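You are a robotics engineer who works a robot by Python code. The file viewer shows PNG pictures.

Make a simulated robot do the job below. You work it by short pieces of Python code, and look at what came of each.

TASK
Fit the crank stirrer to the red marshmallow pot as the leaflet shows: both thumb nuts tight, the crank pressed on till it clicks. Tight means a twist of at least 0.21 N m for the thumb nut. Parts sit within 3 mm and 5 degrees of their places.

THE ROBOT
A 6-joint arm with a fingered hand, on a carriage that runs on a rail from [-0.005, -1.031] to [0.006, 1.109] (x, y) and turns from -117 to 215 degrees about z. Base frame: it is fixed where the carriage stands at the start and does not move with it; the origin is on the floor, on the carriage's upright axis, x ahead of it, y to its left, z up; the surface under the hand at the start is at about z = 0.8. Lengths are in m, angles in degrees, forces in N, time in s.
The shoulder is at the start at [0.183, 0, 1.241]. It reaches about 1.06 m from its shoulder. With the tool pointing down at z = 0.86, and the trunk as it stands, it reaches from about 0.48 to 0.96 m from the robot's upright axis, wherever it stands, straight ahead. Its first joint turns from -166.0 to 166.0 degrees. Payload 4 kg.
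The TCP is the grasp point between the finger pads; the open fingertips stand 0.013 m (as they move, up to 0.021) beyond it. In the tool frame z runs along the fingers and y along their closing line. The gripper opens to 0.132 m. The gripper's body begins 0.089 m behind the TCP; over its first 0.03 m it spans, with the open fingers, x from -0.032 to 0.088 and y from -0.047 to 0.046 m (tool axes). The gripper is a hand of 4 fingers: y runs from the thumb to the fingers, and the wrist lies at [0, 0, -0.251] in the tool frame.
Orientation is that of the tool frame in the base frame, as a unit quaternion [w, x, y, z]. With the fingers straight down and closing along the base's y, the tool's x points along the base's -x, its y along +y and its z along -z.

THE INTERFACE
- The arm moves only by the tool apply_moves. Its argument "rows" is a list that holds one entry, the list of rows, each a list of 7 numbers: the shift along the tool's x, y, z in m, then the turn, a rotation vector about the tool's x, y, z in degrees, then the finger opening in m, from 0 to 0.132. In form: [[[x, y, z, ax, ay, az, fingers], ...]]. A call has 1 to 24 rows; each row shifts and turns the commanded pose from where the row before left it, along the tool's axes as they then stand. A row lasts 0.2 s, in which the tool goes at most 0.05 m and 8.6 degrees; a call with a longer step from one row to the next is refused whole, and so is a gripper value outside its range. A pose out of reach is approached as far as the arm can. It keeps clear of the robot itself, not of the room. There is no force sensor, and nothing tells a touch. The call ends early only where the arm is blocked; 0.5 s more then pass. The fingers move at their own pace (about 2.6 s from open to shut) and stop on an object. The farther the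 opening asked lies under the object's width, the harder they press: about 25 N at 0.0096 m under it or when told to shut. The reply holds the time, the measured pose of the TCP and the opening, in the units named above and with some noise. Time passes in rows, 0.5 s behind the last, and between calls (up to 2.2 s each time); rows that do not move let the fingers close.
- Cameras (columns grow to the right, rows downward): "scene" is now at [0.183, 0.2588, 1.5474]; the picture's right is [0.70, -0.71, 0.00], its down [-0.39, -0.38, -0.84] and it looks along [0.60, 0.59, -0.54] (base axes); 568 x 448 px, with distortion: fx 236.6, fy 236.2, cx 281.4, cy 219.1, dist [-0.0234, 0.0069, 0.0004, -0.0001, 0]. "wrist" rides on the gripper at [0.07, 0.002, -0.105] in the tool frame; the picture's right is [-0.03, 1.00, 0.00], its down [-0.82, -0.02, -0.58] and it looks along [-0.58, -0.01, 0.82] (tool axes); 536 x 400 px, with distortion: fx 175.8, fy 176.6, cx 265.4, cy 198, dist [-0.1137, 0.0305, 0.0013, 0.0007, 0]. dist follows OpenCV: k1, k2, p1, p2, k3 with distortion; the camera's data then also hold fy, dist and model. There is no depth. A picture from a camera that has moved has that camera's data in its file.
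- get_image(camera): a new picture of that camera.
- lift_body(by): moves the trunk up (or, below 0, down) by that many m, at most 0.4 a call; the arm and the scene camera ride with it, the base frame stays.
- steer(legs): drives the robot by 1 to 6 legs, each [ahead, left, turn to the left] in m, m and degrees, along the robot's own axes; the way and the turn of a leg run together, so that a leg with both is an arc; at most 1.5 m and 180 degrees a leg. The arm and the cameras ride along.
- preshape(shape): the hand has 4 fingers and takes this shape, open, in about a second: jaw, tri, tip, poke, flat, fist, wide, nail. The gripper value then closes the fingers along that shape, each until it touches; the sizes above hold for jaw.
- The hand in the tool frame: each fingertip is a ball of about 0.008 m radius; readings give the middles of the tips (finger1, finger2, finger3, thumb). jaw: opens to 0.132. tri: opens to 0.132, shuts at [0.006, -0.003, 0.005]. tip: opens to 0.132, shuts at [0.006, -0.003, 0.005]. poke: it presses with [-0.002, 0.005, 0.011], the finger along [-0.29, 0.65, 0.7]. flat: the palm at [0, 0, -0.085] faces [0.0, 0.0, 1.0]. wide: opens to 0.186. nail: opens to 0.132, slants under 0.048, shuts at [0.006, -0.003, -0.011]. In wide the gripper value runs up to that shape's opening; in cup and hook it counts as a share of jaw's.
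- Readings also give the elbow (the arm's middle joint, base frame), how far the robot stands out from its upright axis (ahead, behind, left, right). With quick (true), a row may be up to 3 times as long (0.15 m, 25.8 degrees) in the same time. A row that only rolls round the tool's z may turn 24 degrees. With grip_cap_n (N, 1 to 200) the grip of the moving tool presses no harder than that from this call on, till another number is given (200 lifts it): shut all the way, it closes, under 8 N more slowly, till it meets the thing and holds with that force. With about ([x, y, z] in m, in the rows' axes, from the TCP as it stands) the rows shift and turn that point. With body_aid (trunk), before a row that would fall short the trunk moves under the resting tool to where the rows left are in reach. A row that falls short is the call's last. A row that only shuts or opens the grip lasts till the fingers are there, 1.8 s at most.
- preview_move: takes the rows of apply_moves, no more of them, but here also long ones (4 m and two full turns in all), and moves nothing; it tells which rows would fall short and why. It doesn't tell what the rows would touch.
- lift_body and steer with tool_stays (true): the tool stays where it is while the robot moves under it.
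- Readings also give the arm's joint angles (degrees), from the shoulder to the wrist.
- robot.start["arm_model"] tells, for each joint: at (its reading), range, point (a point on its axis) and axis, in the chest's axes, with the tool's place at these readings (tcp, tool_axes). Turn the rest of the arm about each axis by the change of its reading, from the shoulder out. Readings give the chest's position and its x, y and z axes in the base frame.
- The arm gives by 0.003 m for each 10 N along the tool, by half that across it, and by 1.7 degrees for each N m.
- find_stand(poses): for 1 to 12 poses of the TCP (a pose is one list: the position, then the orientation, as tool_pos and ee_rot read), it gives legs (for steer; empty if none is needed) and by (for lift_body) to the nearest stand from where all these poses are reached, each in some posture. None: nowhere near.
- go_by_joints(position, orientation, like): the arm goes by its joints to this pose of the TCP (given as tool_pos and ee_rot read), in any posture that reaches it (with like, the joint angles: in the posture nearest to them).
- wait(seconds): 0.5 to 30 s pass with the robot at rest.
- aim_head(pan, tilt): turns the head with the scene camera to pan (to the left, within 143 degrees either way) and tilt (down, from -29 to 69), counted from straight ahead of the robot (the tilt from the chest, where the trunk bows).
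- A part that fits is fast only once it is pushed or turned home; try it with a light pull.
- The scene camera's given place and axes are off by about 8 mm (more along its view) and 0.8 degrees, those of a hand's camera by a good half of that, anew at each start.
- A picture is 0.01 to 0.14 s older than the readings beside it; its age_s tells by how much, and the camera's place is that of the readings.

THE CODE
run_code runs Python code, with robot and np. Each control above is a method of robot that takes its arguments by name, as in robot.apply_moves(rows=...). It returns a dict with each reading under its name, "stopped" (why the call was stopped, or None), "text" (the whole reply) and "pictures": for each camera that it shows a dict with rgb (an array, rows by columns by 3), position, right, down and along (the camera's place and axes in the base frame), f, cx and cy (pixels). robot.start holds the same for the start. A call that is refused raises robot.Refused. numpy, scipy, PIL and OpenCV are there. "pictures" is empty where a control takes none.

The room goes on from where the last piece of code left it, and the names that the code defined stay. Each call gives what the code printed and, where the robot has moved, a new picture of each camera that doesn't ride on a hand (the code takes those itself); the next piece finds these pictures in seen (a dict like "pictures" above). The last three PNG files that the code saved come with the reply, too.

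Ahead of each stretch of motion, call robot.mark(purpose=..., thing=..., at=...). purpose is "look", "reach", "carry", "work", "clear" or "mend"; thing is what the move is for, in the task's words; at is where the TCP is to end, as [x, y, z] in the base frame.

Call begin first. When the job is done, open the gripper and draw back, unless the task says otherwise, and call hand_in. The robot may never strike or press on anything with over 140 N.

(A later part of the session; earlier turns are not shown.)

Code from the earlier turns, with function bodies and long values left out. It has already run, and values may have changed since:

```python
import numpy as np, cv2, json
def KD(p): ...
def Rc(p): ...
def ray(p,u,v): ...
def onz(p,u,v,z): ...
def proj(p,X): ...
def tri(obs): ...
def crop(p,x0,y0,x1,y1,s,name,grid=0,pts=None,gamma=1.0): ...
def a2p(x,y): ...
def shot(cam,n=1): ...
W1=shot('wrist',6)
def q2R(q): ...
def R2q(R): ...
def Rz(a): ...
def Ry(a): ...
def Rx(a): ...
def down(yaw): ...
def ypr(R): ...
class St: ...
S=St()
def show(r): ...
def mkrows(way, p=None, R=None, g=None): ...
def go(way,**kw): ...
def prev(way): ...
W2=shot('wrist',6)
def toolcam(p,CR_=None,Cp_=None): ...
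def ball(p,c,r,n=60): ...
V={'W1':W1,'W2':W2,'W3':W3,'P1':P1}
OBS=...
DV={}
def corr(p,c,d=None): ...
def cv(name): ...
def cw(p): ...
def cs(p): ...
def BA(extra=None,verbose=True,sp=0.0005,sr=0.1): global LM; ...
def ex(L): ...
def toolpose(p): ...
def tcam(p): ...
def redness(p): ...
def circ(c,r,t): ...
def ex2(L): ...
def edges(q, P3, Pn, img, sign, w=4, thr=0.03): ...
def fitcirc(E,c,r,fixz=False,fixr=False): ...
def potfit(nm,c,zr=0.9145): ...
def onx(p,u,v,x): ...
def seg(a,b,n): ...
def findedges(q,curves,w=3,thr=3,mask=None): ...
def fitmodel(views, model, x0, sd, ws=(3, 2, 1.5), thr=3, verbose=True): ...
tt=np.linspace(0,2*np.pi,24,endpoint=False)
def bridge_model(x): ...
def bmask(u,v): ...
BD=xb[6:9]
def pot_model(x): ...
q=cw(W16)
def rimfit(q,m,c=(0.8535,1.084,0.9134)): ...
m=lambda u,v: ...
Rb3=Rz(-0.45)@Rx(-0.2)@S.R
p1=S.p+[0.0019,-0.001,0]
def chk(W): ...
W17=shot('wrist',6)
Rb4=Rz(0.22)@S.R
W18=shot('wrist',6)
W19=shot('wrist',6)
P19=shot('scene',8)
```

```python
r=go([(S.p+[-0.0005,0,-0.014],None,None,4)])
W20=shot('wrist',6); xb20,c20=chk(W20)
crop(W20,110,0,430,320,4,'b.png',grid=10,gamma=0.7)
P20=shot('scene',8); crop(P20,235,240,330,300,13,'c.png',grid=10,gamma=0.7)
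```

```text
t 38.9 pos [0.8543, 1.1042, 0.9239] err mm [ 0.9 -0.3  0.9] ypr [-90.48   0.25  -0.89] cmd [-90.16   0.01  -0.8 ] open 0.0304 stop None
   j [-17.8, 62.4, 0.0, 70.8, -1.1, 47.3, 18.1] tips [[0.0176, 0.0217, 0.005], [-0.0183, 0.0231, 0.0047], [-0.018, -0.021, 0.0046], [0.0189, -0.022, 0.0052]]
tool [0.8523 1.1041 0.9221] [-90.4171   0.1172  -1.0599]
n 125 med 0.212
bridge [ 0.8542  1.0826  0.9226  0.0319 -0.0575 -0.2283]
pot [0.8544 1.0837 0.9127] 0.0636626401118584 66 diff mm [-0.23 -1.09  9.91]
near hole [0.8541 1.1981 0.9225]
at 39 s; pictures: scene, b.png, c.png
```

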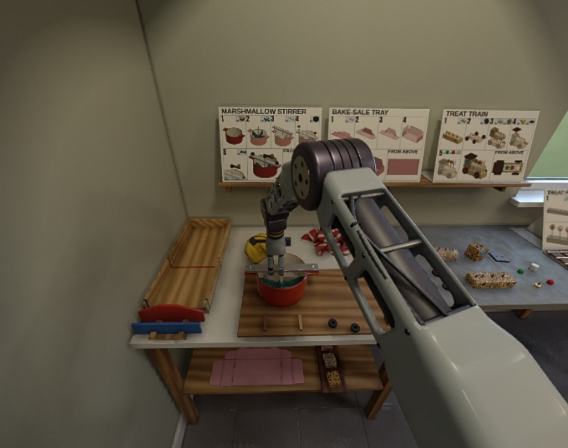

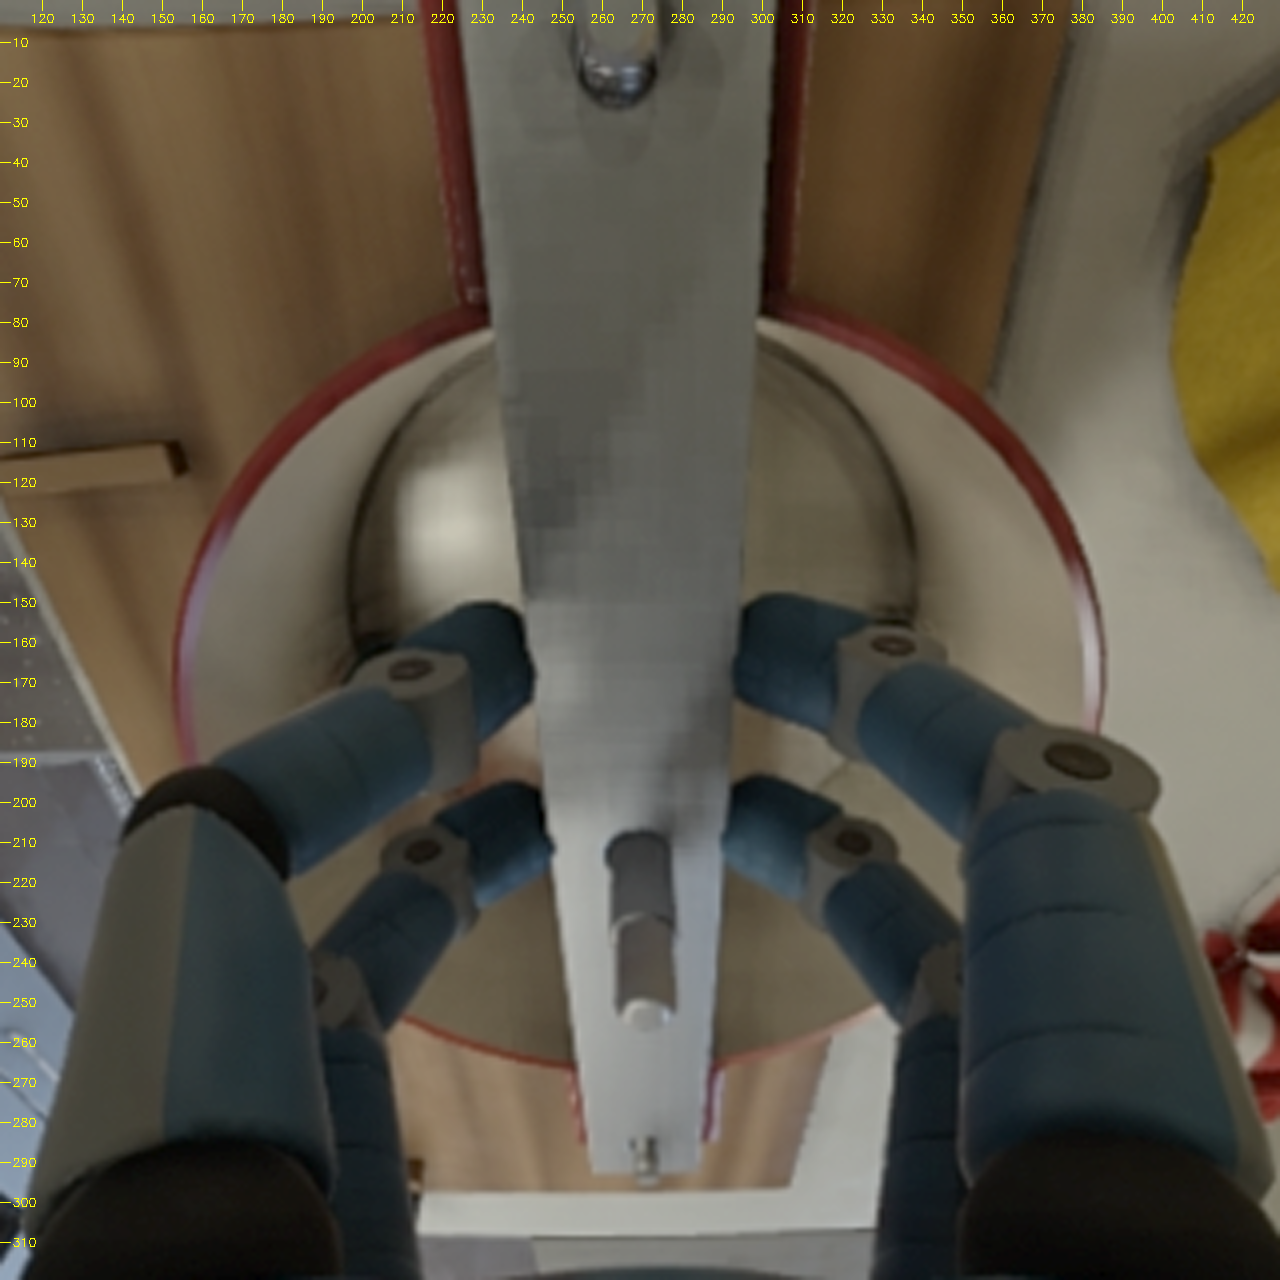

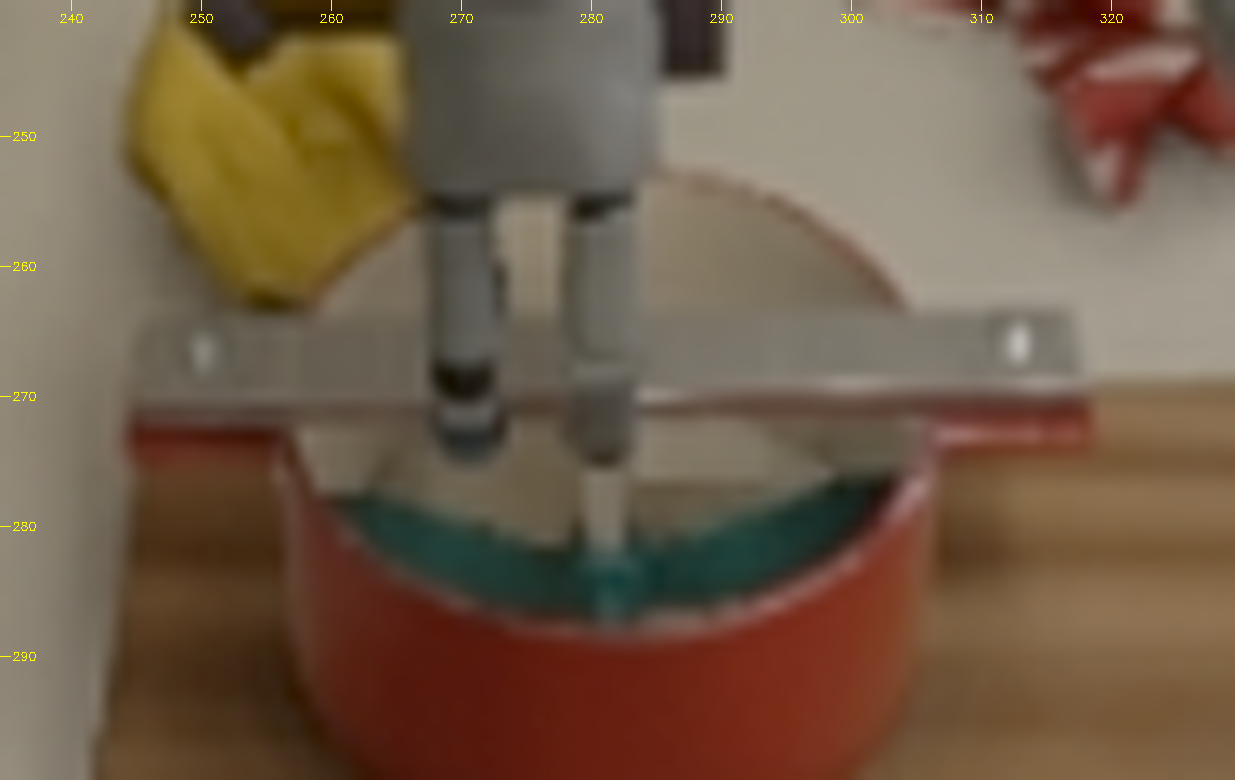

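```python
def poly(c,ap,yaw,n=10,k=4):
    R=ap/np.cos(np.pi/n); out=[]
    for i in range(n):
        a0=np.radians(yaw)+2*np.pi*(i-.5)/n; a1=a0+2*np.pi/n
        A=c+R*np.array([np.cos(a0),np.sin(a0),0]); B=c+R*np.array([np.cos(a1),np.sin(a1),0])
        out.append(seg(A+(B-A)*.15,A+(B-A)*.85,k))
    return out
def nut_model(x): return poly(x[:3],x[4],x[3])+[circ(x[:3],x[5],tt[::2])]
for nm in ('n1','n2'):
    for y0 in (0,12,24):
        x=fitmodel([(cv('W1'),None,None),(cv('W2'),None,None)],nut_model,[*LM[nm],y0,0.015,0.0042],[.001,.001,.001,15,.002,.001],ws=(2,1.5,1.2),thr=2); print(nm,x)
q=cv('W12')
print(onz(q,256.2,269,0.830),onz(q,274,269,0.830))
crop(W1,240,65,275,100,25,'a.png',grid=5,gamma=0.6)
crop(W2,280,2,362,58,14,'b.png',grid=5,gamma=0.6)
```

```text
n 95 med 0.136
n1 [0.6855 0.9168 0.8289 6.2326 0.0146 0.0046]
n 95 med 0.13
n1 [0.6855 0.9168 0.829  6.1866 0.0146 0.0046]
n 98 med 0.208
n1 [ 0.6855  0.9168  0.8293 26.8571  0.0146  0.0046]
n 105 med 0.155
n2 [0.6664 0.8459 0.8307 2.879  0.0139 0.0046]
n 104 med 0.17
n2 [0.6664 0.8458 0.8308 3.1923 0.0139 0.0046]
n 101 med 0.162
n2 [ 0.6664  0.8459  0.8307 34.1765  0.014   0.0046]
[0.6714 0.9193 0.83  ] [0.6997 0.9184 0.83  ]
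at 39 s; pictures: a.png, b.png
```

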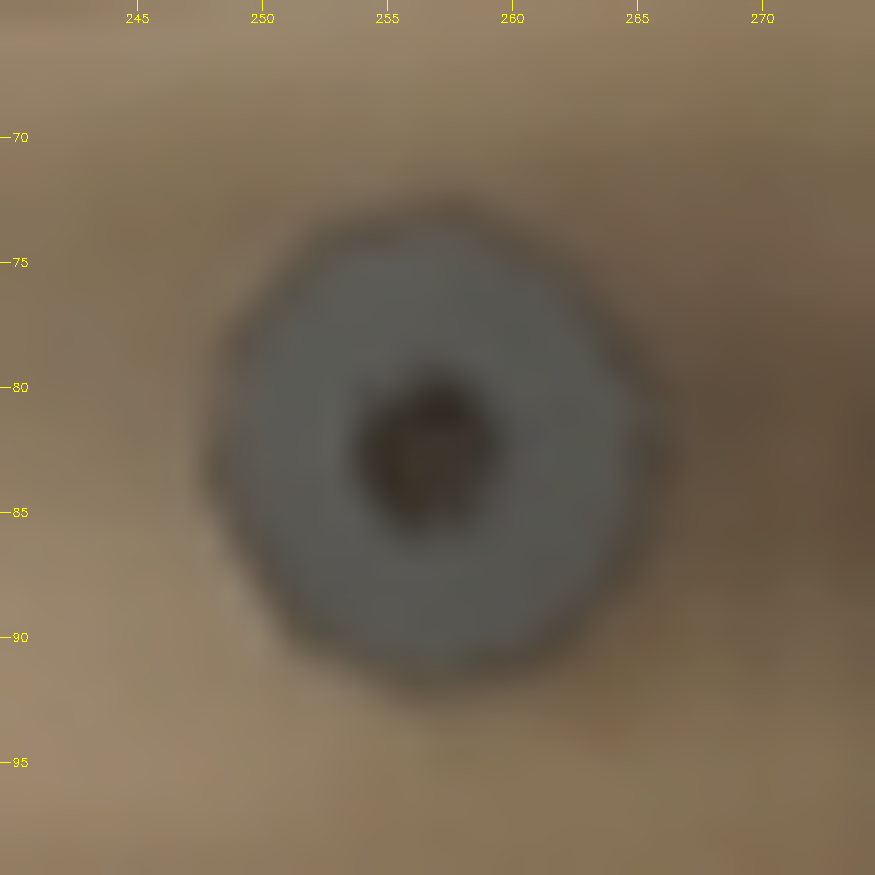

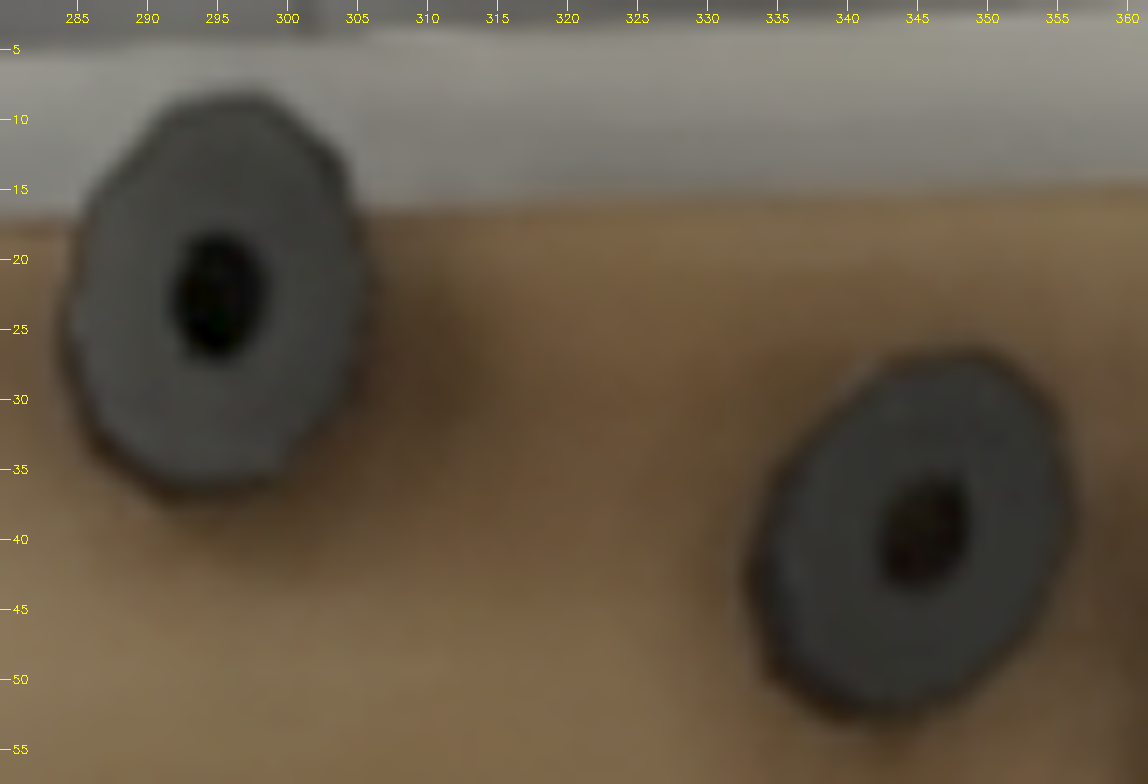

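```python
robot.mark(purpose='clear',thing='bridge',at=[float(S.p[0]),float(S.p[1]),0.988])
p0=S.p.copy()
r=go([(None,None,0.048,1),(p0+[0,0,0.02],None,0.048,1),([p0[0],p0[1],0.988],down(-90),0.048,2)])
W21=shot('wrist',6); crop(W21,110,0,430,320,4,'b.png',grid=10,gamma=0.7)
robot.mark(purpose='reach',thing='first thumb nut',at=[0.6853,0.9166,0.828])
way=[([0.78,1.03,0.99],down(-58),0.04,4),([0.70,0.935,0.93],down(-22),0.04,5),([0.6853,0.9166,0.875],down(0),0.04,3),([0.6853,0.9166,0.862],down(0),0.04,1)]
prev(way)
r=go(way)
W22=shot('wrist',6); crop(W22,0,0,536,400,2.5,'w.png',grid=50,gamma=0.7)
crop(W22,230,130,305,205,14,'a.png',grid=5,gamma=0.6)
a,b=toolpose(W22); print(a,ypr(b))
```

```text
t 41.2 pos [0.852, 1.1045, 0.9888] err mm [-1.4 -0.   0.8] ypr [-90.     0.    -0.16] cmd [-90.   0.  -0.] open 0.0478 stop None
   j [-17.5, 56.1, 0.0, 72.6, -0.2, 51.4, 16.8] tips [[0.0178, 0.0315, 0.0055], [-0.018, 0.0335, 0.0049], [-0.0175, -0.0321, 0.0046], [0.0194, -0.0319, 0.0049]]
every row is in reach
fingertips at the last pose, as now bent (base frame): [[0.667, 0.949, 0.857], [0.703, 0.95, 0.857], [0.703, 0.885, 0.857], [0.666, 0.885, 0.857]]
t 44.3 pos [0.6881, 0.9194, 0.8604] err mm [ 2.8  2.8 -1.6] ypr [ 0.   -0.11 -0.  ] cmd [-0.  0. -0.] open 0.0394 stop None
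   j [-2.3, 52.9, 0.0, 112.0, 0.2, 15.0, -88.7] tips [[0.0187, 0.0282, 0.0043], [-0.0181, 0.0284, 0.0047], [-0.0184, -0.0282, 0.005], [0.0192, -0.0281, 0.0053]]
[0.6866 0.9184 0.8629] [ 0.0354 -0.0698  0.0625]
at 44 s; pictures: scene, b.png, w.png, a.png
```

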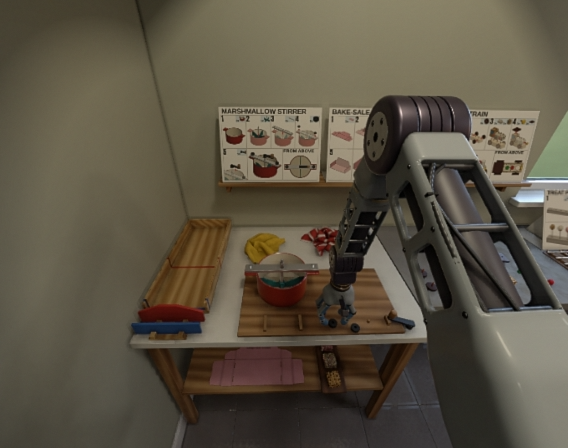

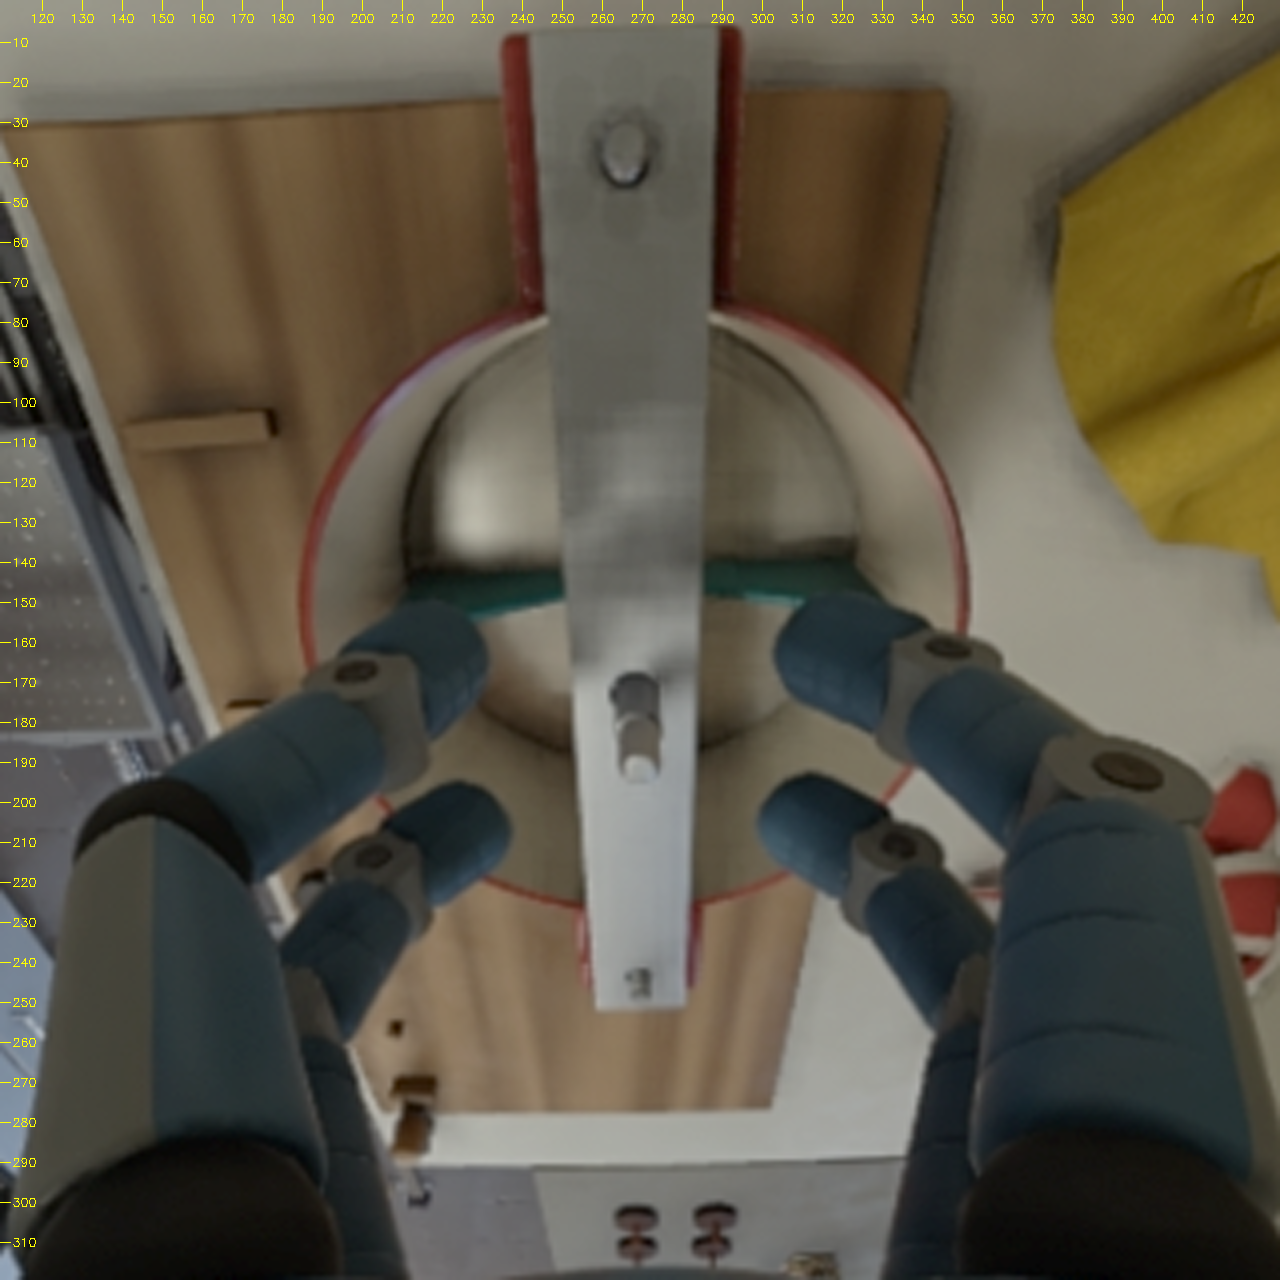

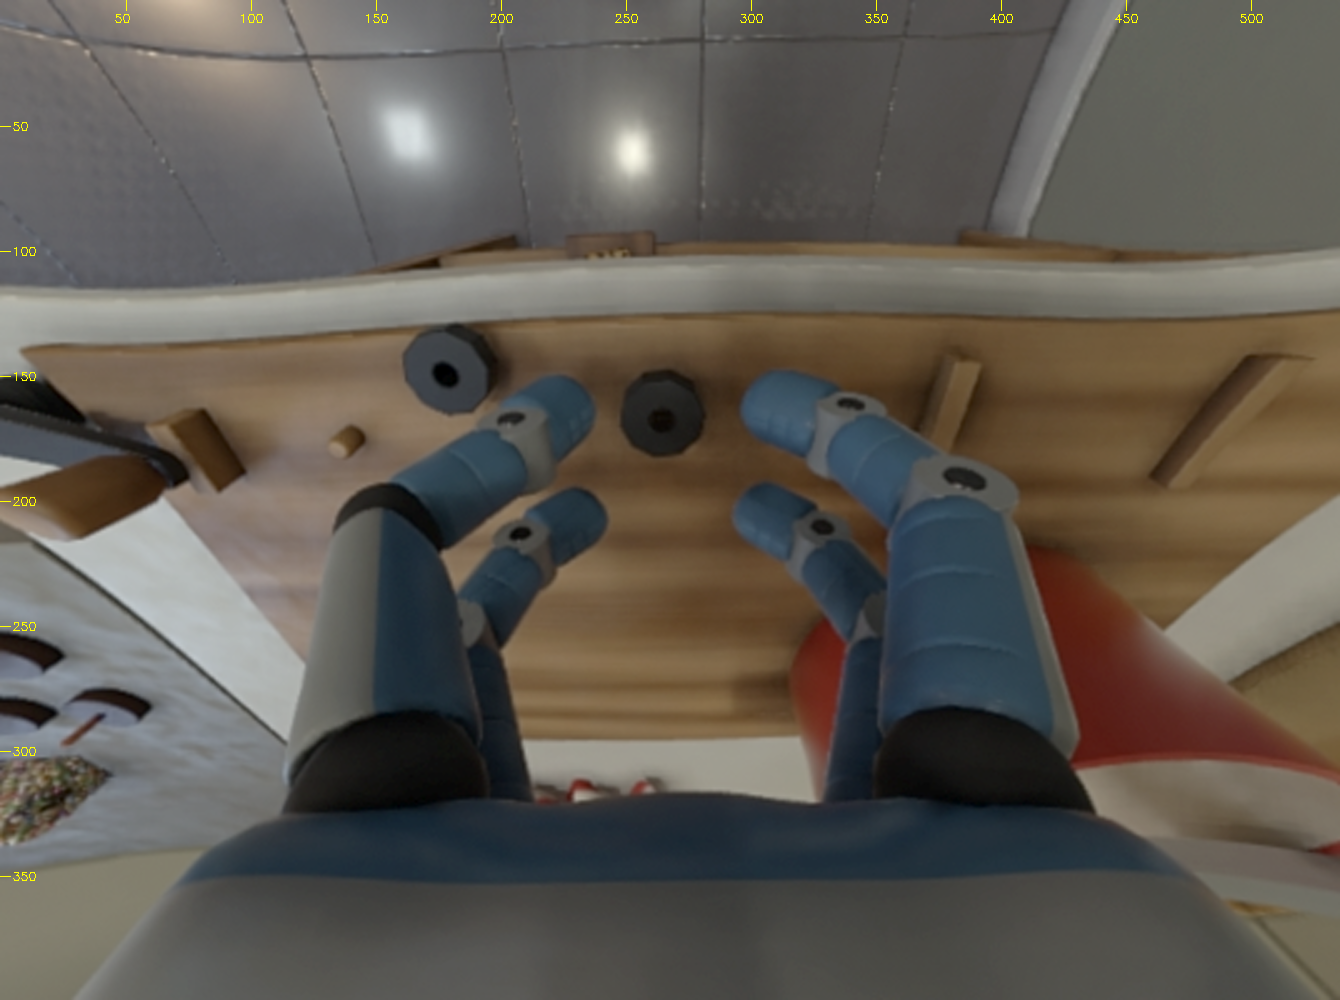

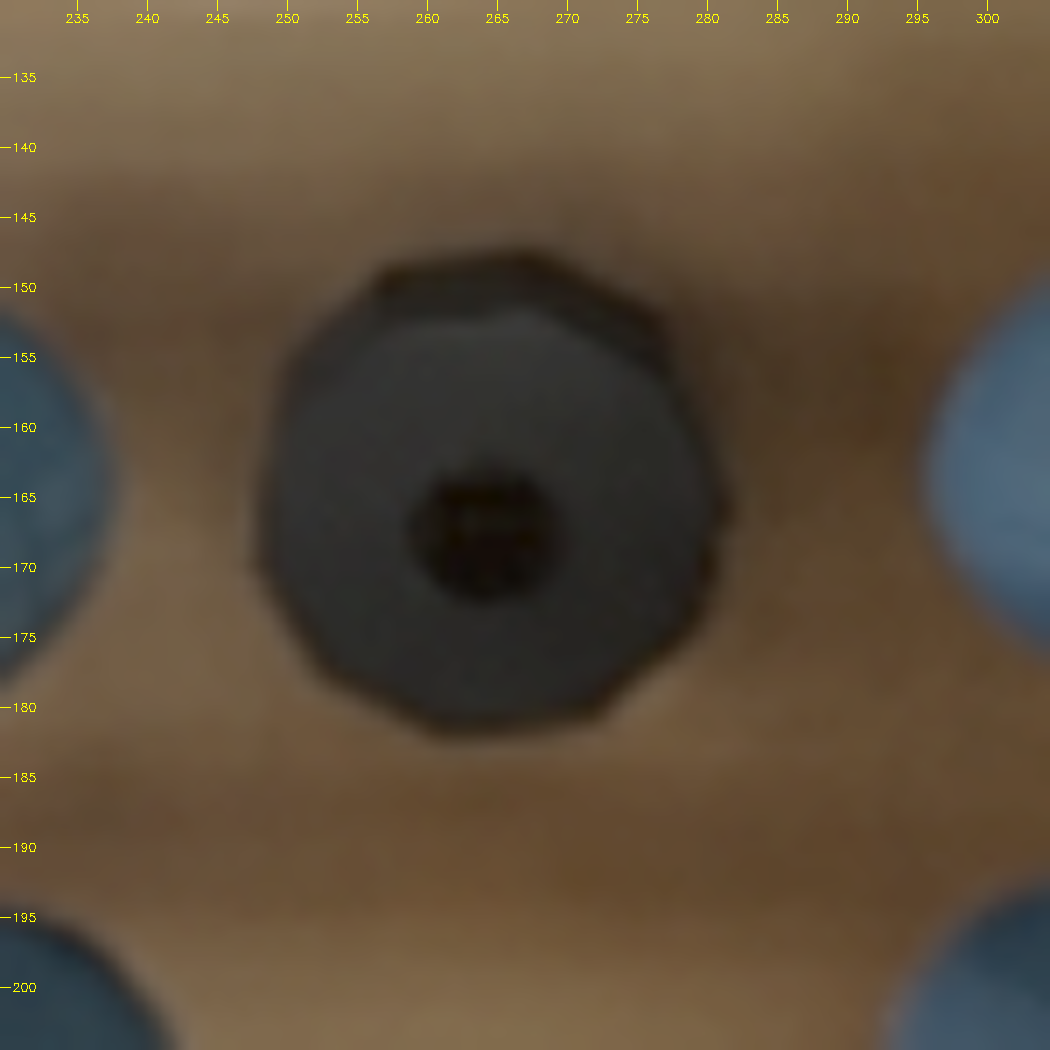

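```python
V['W22']=W22; V['W21']=W21
OBS['n1']['W22']=(264.1,167.7); OBS['n2']['W22']=(177.7,149.3); OBS['peg']['W22']=(135,179); OBS['boardFR']['W22']=(7.5,138.5)
OBS['boardBR']['W21']=(302.5,276.5)
BA(ex,verbose=False); print(LM['n1'],LM['n2'],LM['boardFR'],DV['W22'][:3]*1e3)
q=cv('W22')
xn1=fitmodel([(q,lambda u,v:v>157,None)],nut_model,[*LM['n1'],6,0.0143,0.0045],[.001,.001,1e-6,15,.002,.001],ws=(2,1.5,1.2),thr=1.5); print(xn1)
xn2=fitmodel([(q,lambda u,v:v>140 and u<190,None)],nut_model,[*LM['n2'],2,0.0143,0.0045],[.001,.001,1e-6,15,.002,.001],ws=(2,1.5,1.2),thr=1.5); print(xn2)
def bot(x): return [c-[0,0,x[2]-0.812] for c in nut_model(x)[:10]]
crop(q,150,120,300,190,9,'a.png',grid=10,gamma=0.55,pts=proj(q,np.vstack(nut_model(xn1)+nut_model(xn2)+bot(xn1)+bot(xn2))))
T=tcam(W22); a,b=toolpose(W22); a=a+DV['W22'][:3]; print('tool',a,'nut in tool',b.T@(xn1[:3]-a))
q=cv('W21')
xb21=fitmodel([(q,None,[0,1,2])],bridge_model,[0.854,1.083,0.923,0.2,0,0,*BD],[.003,.003,.003,1,.01,.01,1e-6,1e-6,1e-6],ws=(3,2,1.2)); print(xb21)
print(onz(q,265.6,37.5,0.936),onz(q,269.6,247.5,0.936),onz(q,269.3,191.7,0.9605))
```

```text
wrist mm [-1.32  1.7   0.81] deg [-0.29  0.28 -0.07] sd [0.69 1.73 2.36] [0.09 0.1  0.1 ] tool-frame mm [-1.83 -1.37 -0.32]
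scene mm [-8.69  2.46 -2.42] deg [0.13 0.8  0.02] cost 39.80537741291523
[0.6849 0.9163 0.8301] [0.6659 0.8455 0.8301] [0.6555 0.6773 0.812 ] [ 0.4255 -0.2081 -0.4349]
n 45 med 0.144
[0.6849 0.9168 0.8301 6.4719 0.0144 0.0047]
n 36 med 0.057
[0.666  0.8455 0.8301 5.4019 0.0143 0.0045]
tool [0.6871 0.9181 0.8624] nut in tool [ 0.0022 -0.0014  0.0323]
n 134 med 0.108
[ 0.8525  1.0839  0.9243 -0.0238 -0.0003  0.0001  0.0168  0.1355  0.1155]
[0.8523 1.1971 0.936 ] [0.8526 0.9735 0.936 ] [0.8529 1.083  0.9605]
at 44 s; pictures: a.png
```

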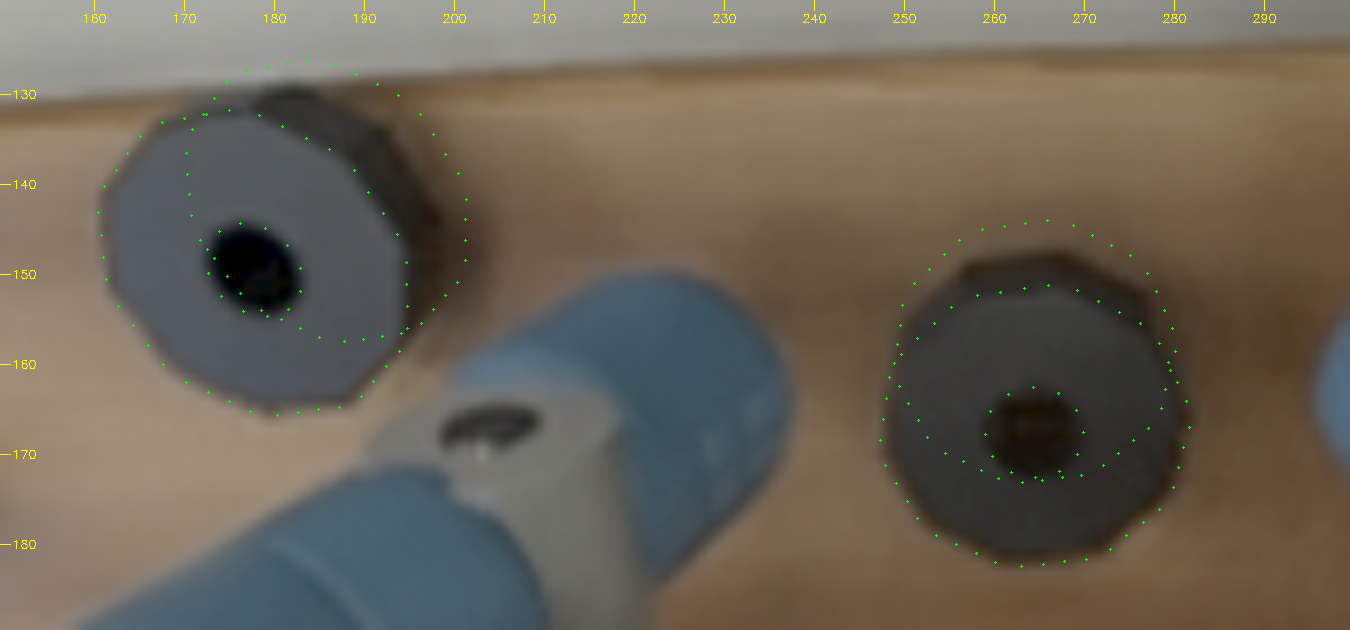

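```python
r=go([([0.6843,0.9163,0.840],down(6.4),0.03,2),([0.6843,0.9163,0.8312],None,0.03,2)])
W23=shot('wrist',6)
def nutfit(W,x0,mask,sd=(.003,.003,.003,10),ws=(3,2,1.2),idx=None,thr=1.5):
    T=tcam(W)
    def model(x):
        R=Rx(x[4])@Ry(x[5])
        C=poly(np.zeros(3),0.0143,x[3],k=5)+[circ(np.zeros(3),0.0046,tt)]
        return [c@R.T+x[:3] for c in C]
    x=fitmodel([(T,mask,idx)],model,x0,list(sd)+[1e-3,1e-3][:6-len(sd)],ws=ws,thr=thr)
    return x,proj(T,np.vstack(model(x)))
x,pp=nutfit(W23,[0,0,0.001,0,0,0],lambda u,v:v>178); print('nut in tool',x)
crop(W23,215,140,320,230,12,'a.png',grid=5,gamma=0.55,pts=pp)
a,b=toolpose(W23); print(a,ypr(b))
```

```text
t 45.5 pos [0.684, 0.9163, 0.831] err mm [-0.3  0.  -0.2] ypr [6.54 0.12 0.11] cmd [ 6.4  0.  -0. ] open 0.0311 stop None
   j [-2.1, 56.6, 0.0, 111.0, 0.3, 12.4, -95.6] tips [[0.0184, 0.022, 0.0048], [-0.0179, 0.0219, 0.005], [-0.0174, -0.0228, 0.0048], [0.0187, -0.0229, 0.0045]]
n 58 med 0.227
nut in tool [-0.0005  0.0002  0.002   0.8077 -0.      0.    ]
[0.6841 0.9173 0.8313] [ 6.602  -0.0246  0.1206]
at 45 s; pictures: scene, a.png
```

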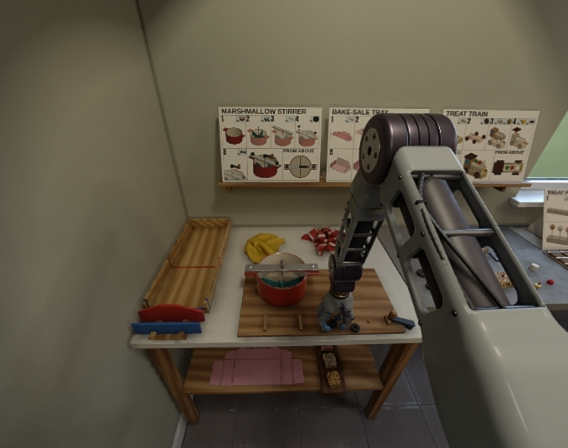

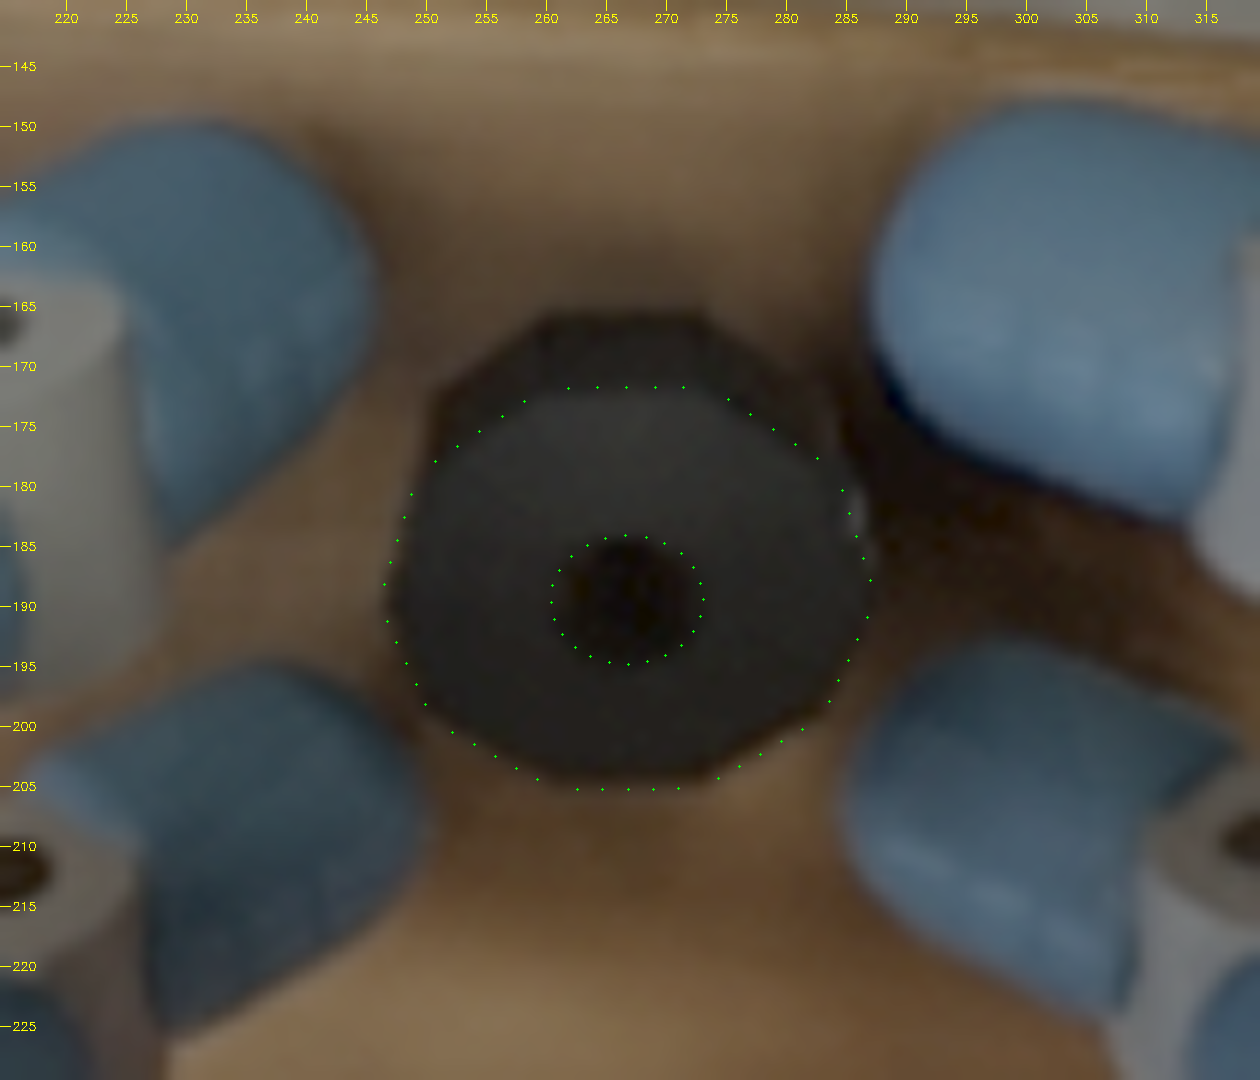

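```python
r=go([(S.p+[0,0,-0.001],None,0.02,1),(None,None,0.0,1)],grip_cap_n=10)
W24=shot('wrist',6)
x,pp=nutfit(W24,[0,0,0.001,0,0,0],lambda u,v:v>178); print('nut in tool',x)
crop(W24,215,140,320,230,12,'a.png',grid=5,gamma=0.55,pts=pp)
a,b=toolpose(W24); print(a,ypr(b))
```

```text
t 47.4 pos [0.6844, 0.9179, 0.8298] err mm [ 0.1  1.6 -0.4] ypr [6.42 0.12 0.11] cmd [ 6.4  0.  -0. ] open 0.0002 stop None
   j [-2.1, 56.7, 0.0, 110.9, 0.3, 12.4, -95.5] tips [[0.0171, 0.0126, 0.0059], [-0.0172, 0.009, 0.0057], [-0.0183, -0.0127, 0.0051], [0.0187, -0.0067, 0.0059]]
n 53 med 0.249
nut in tool [-0.0007  0.0005  0.0022 -0.1783  0.      0.    ]
[0.6839 0.917  0.8314] [6.5071 0.0115 0.0927]
at 47 s; pictures: scene, a.png
```

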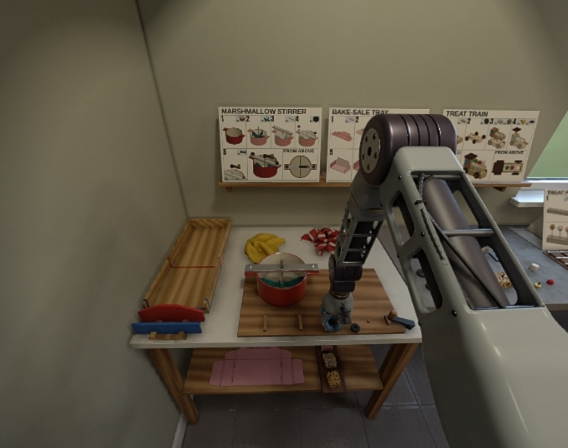

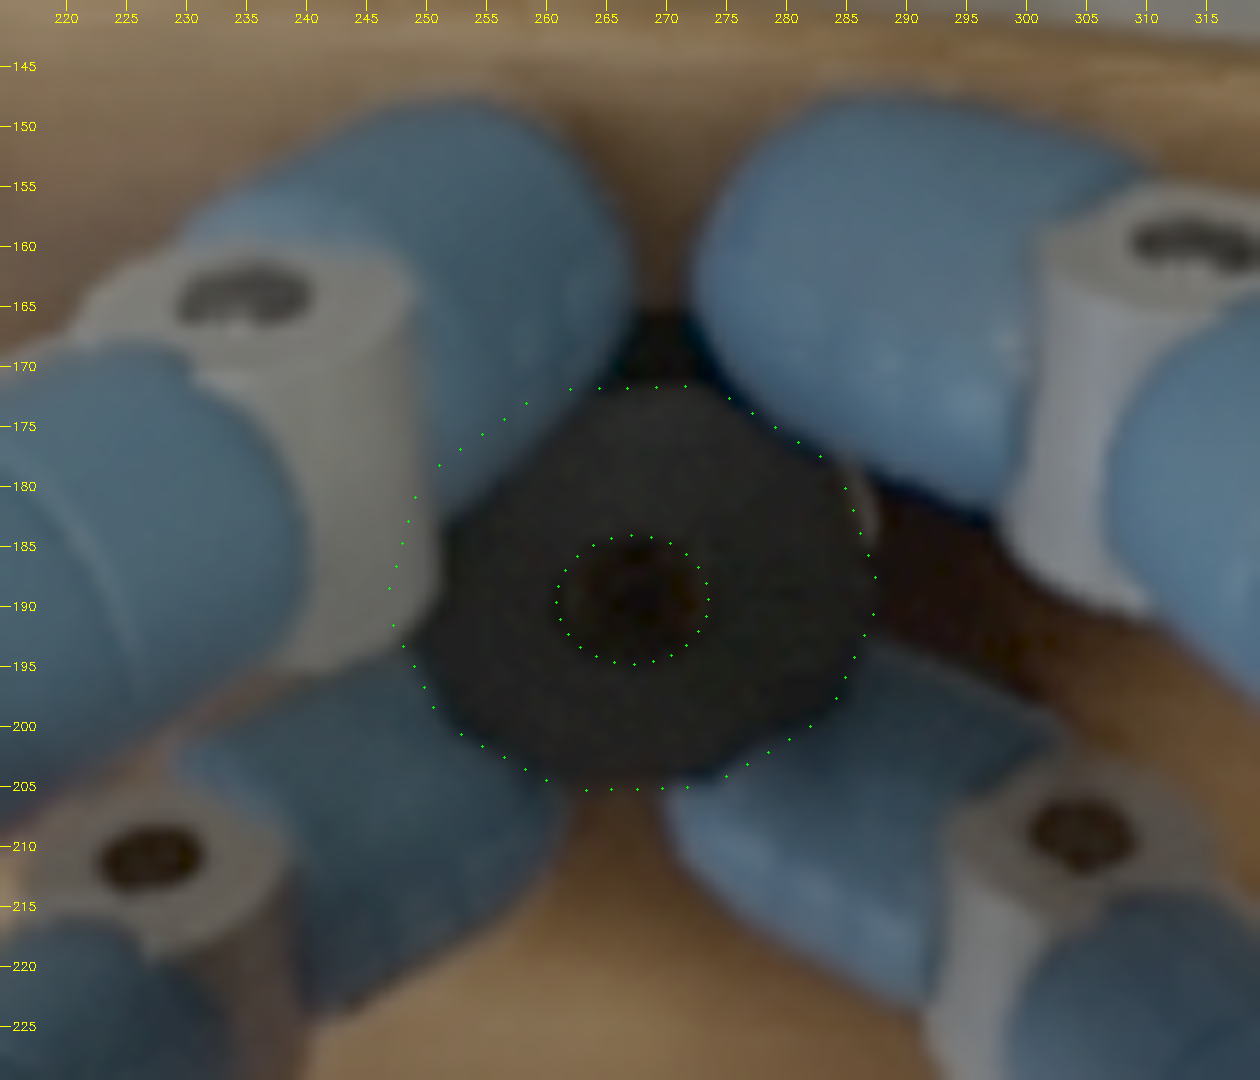

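```python
robot.mark(purpose='carry',thing='first thumb nut',at=[0.8527,0.9685,0.952])
p0=S.p.copy()
way=[(p0+[0,0,0.008],None,None,1),(p0+[0.002,0,0.035],down(12),None,1),([0.72,0.925,0.935],down(34),None,3),([0.80,0.95,0.978],down(60),None,3+1),([0.845,0.965,0.975],down(76),None,2),([0.8527,0.9685,0.965],down(80),None,2)]
prev(way)
r=go(way)
W25=shot('wrist',6)
x,pp=nutfit(W25,[0,0,0.001,0,0,0],lambda u,v:v>178); print('nut in tool',x)
crop(W25,215,140,320,230,10,'a.png',grid=5,gamma=0.55,pts=pp)
crop(W25,110,60,430,330,4,'b.png',grid=10,gamma=0.7)
a,b=toolpose(W25); print(a,ypr(b))
P25=shot('scene',8); crop(P25,270,235,345,295,14,'c.png',grid=10,gamma=0.7)
```

```text
every row is in reach
fingertips at the last pose, as now bent (base frame): [[0.837, 0.953, 0.959], [0.847, 0.988, 0.959], [0.868, 0.984, 0.96], [0.856, 0.949, 0.959]]
t 50.5 pos [0.8528, 0.9694, 0.9648] err mm [ 0.1  0.9 -0.2] ypr [80.27  0.1  -0.24] cmd [80.  0. -0.] open 0.0002 stop None
   j [-6.4, 55.2, 0.0, 79.0, -0.2, 45.9, -164.6] tips [[0.0182, 0.0023, 0.0039], [-0.0181, 0.005, 0.0047], [-0.0177, -0.0061, 0.0038], [0.0202, -0.0031, 0.0036]]
n 44 med 0.29
nut in tool [ 0.0003 -0.0012 -0.0013 -5.8417 -0.      0.    ]
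[0.852  0.972  0.9654] [80.1518  0.2419 -0.147 ]
at 50 s; pictures: scene, a.png, b.png, c.png
```

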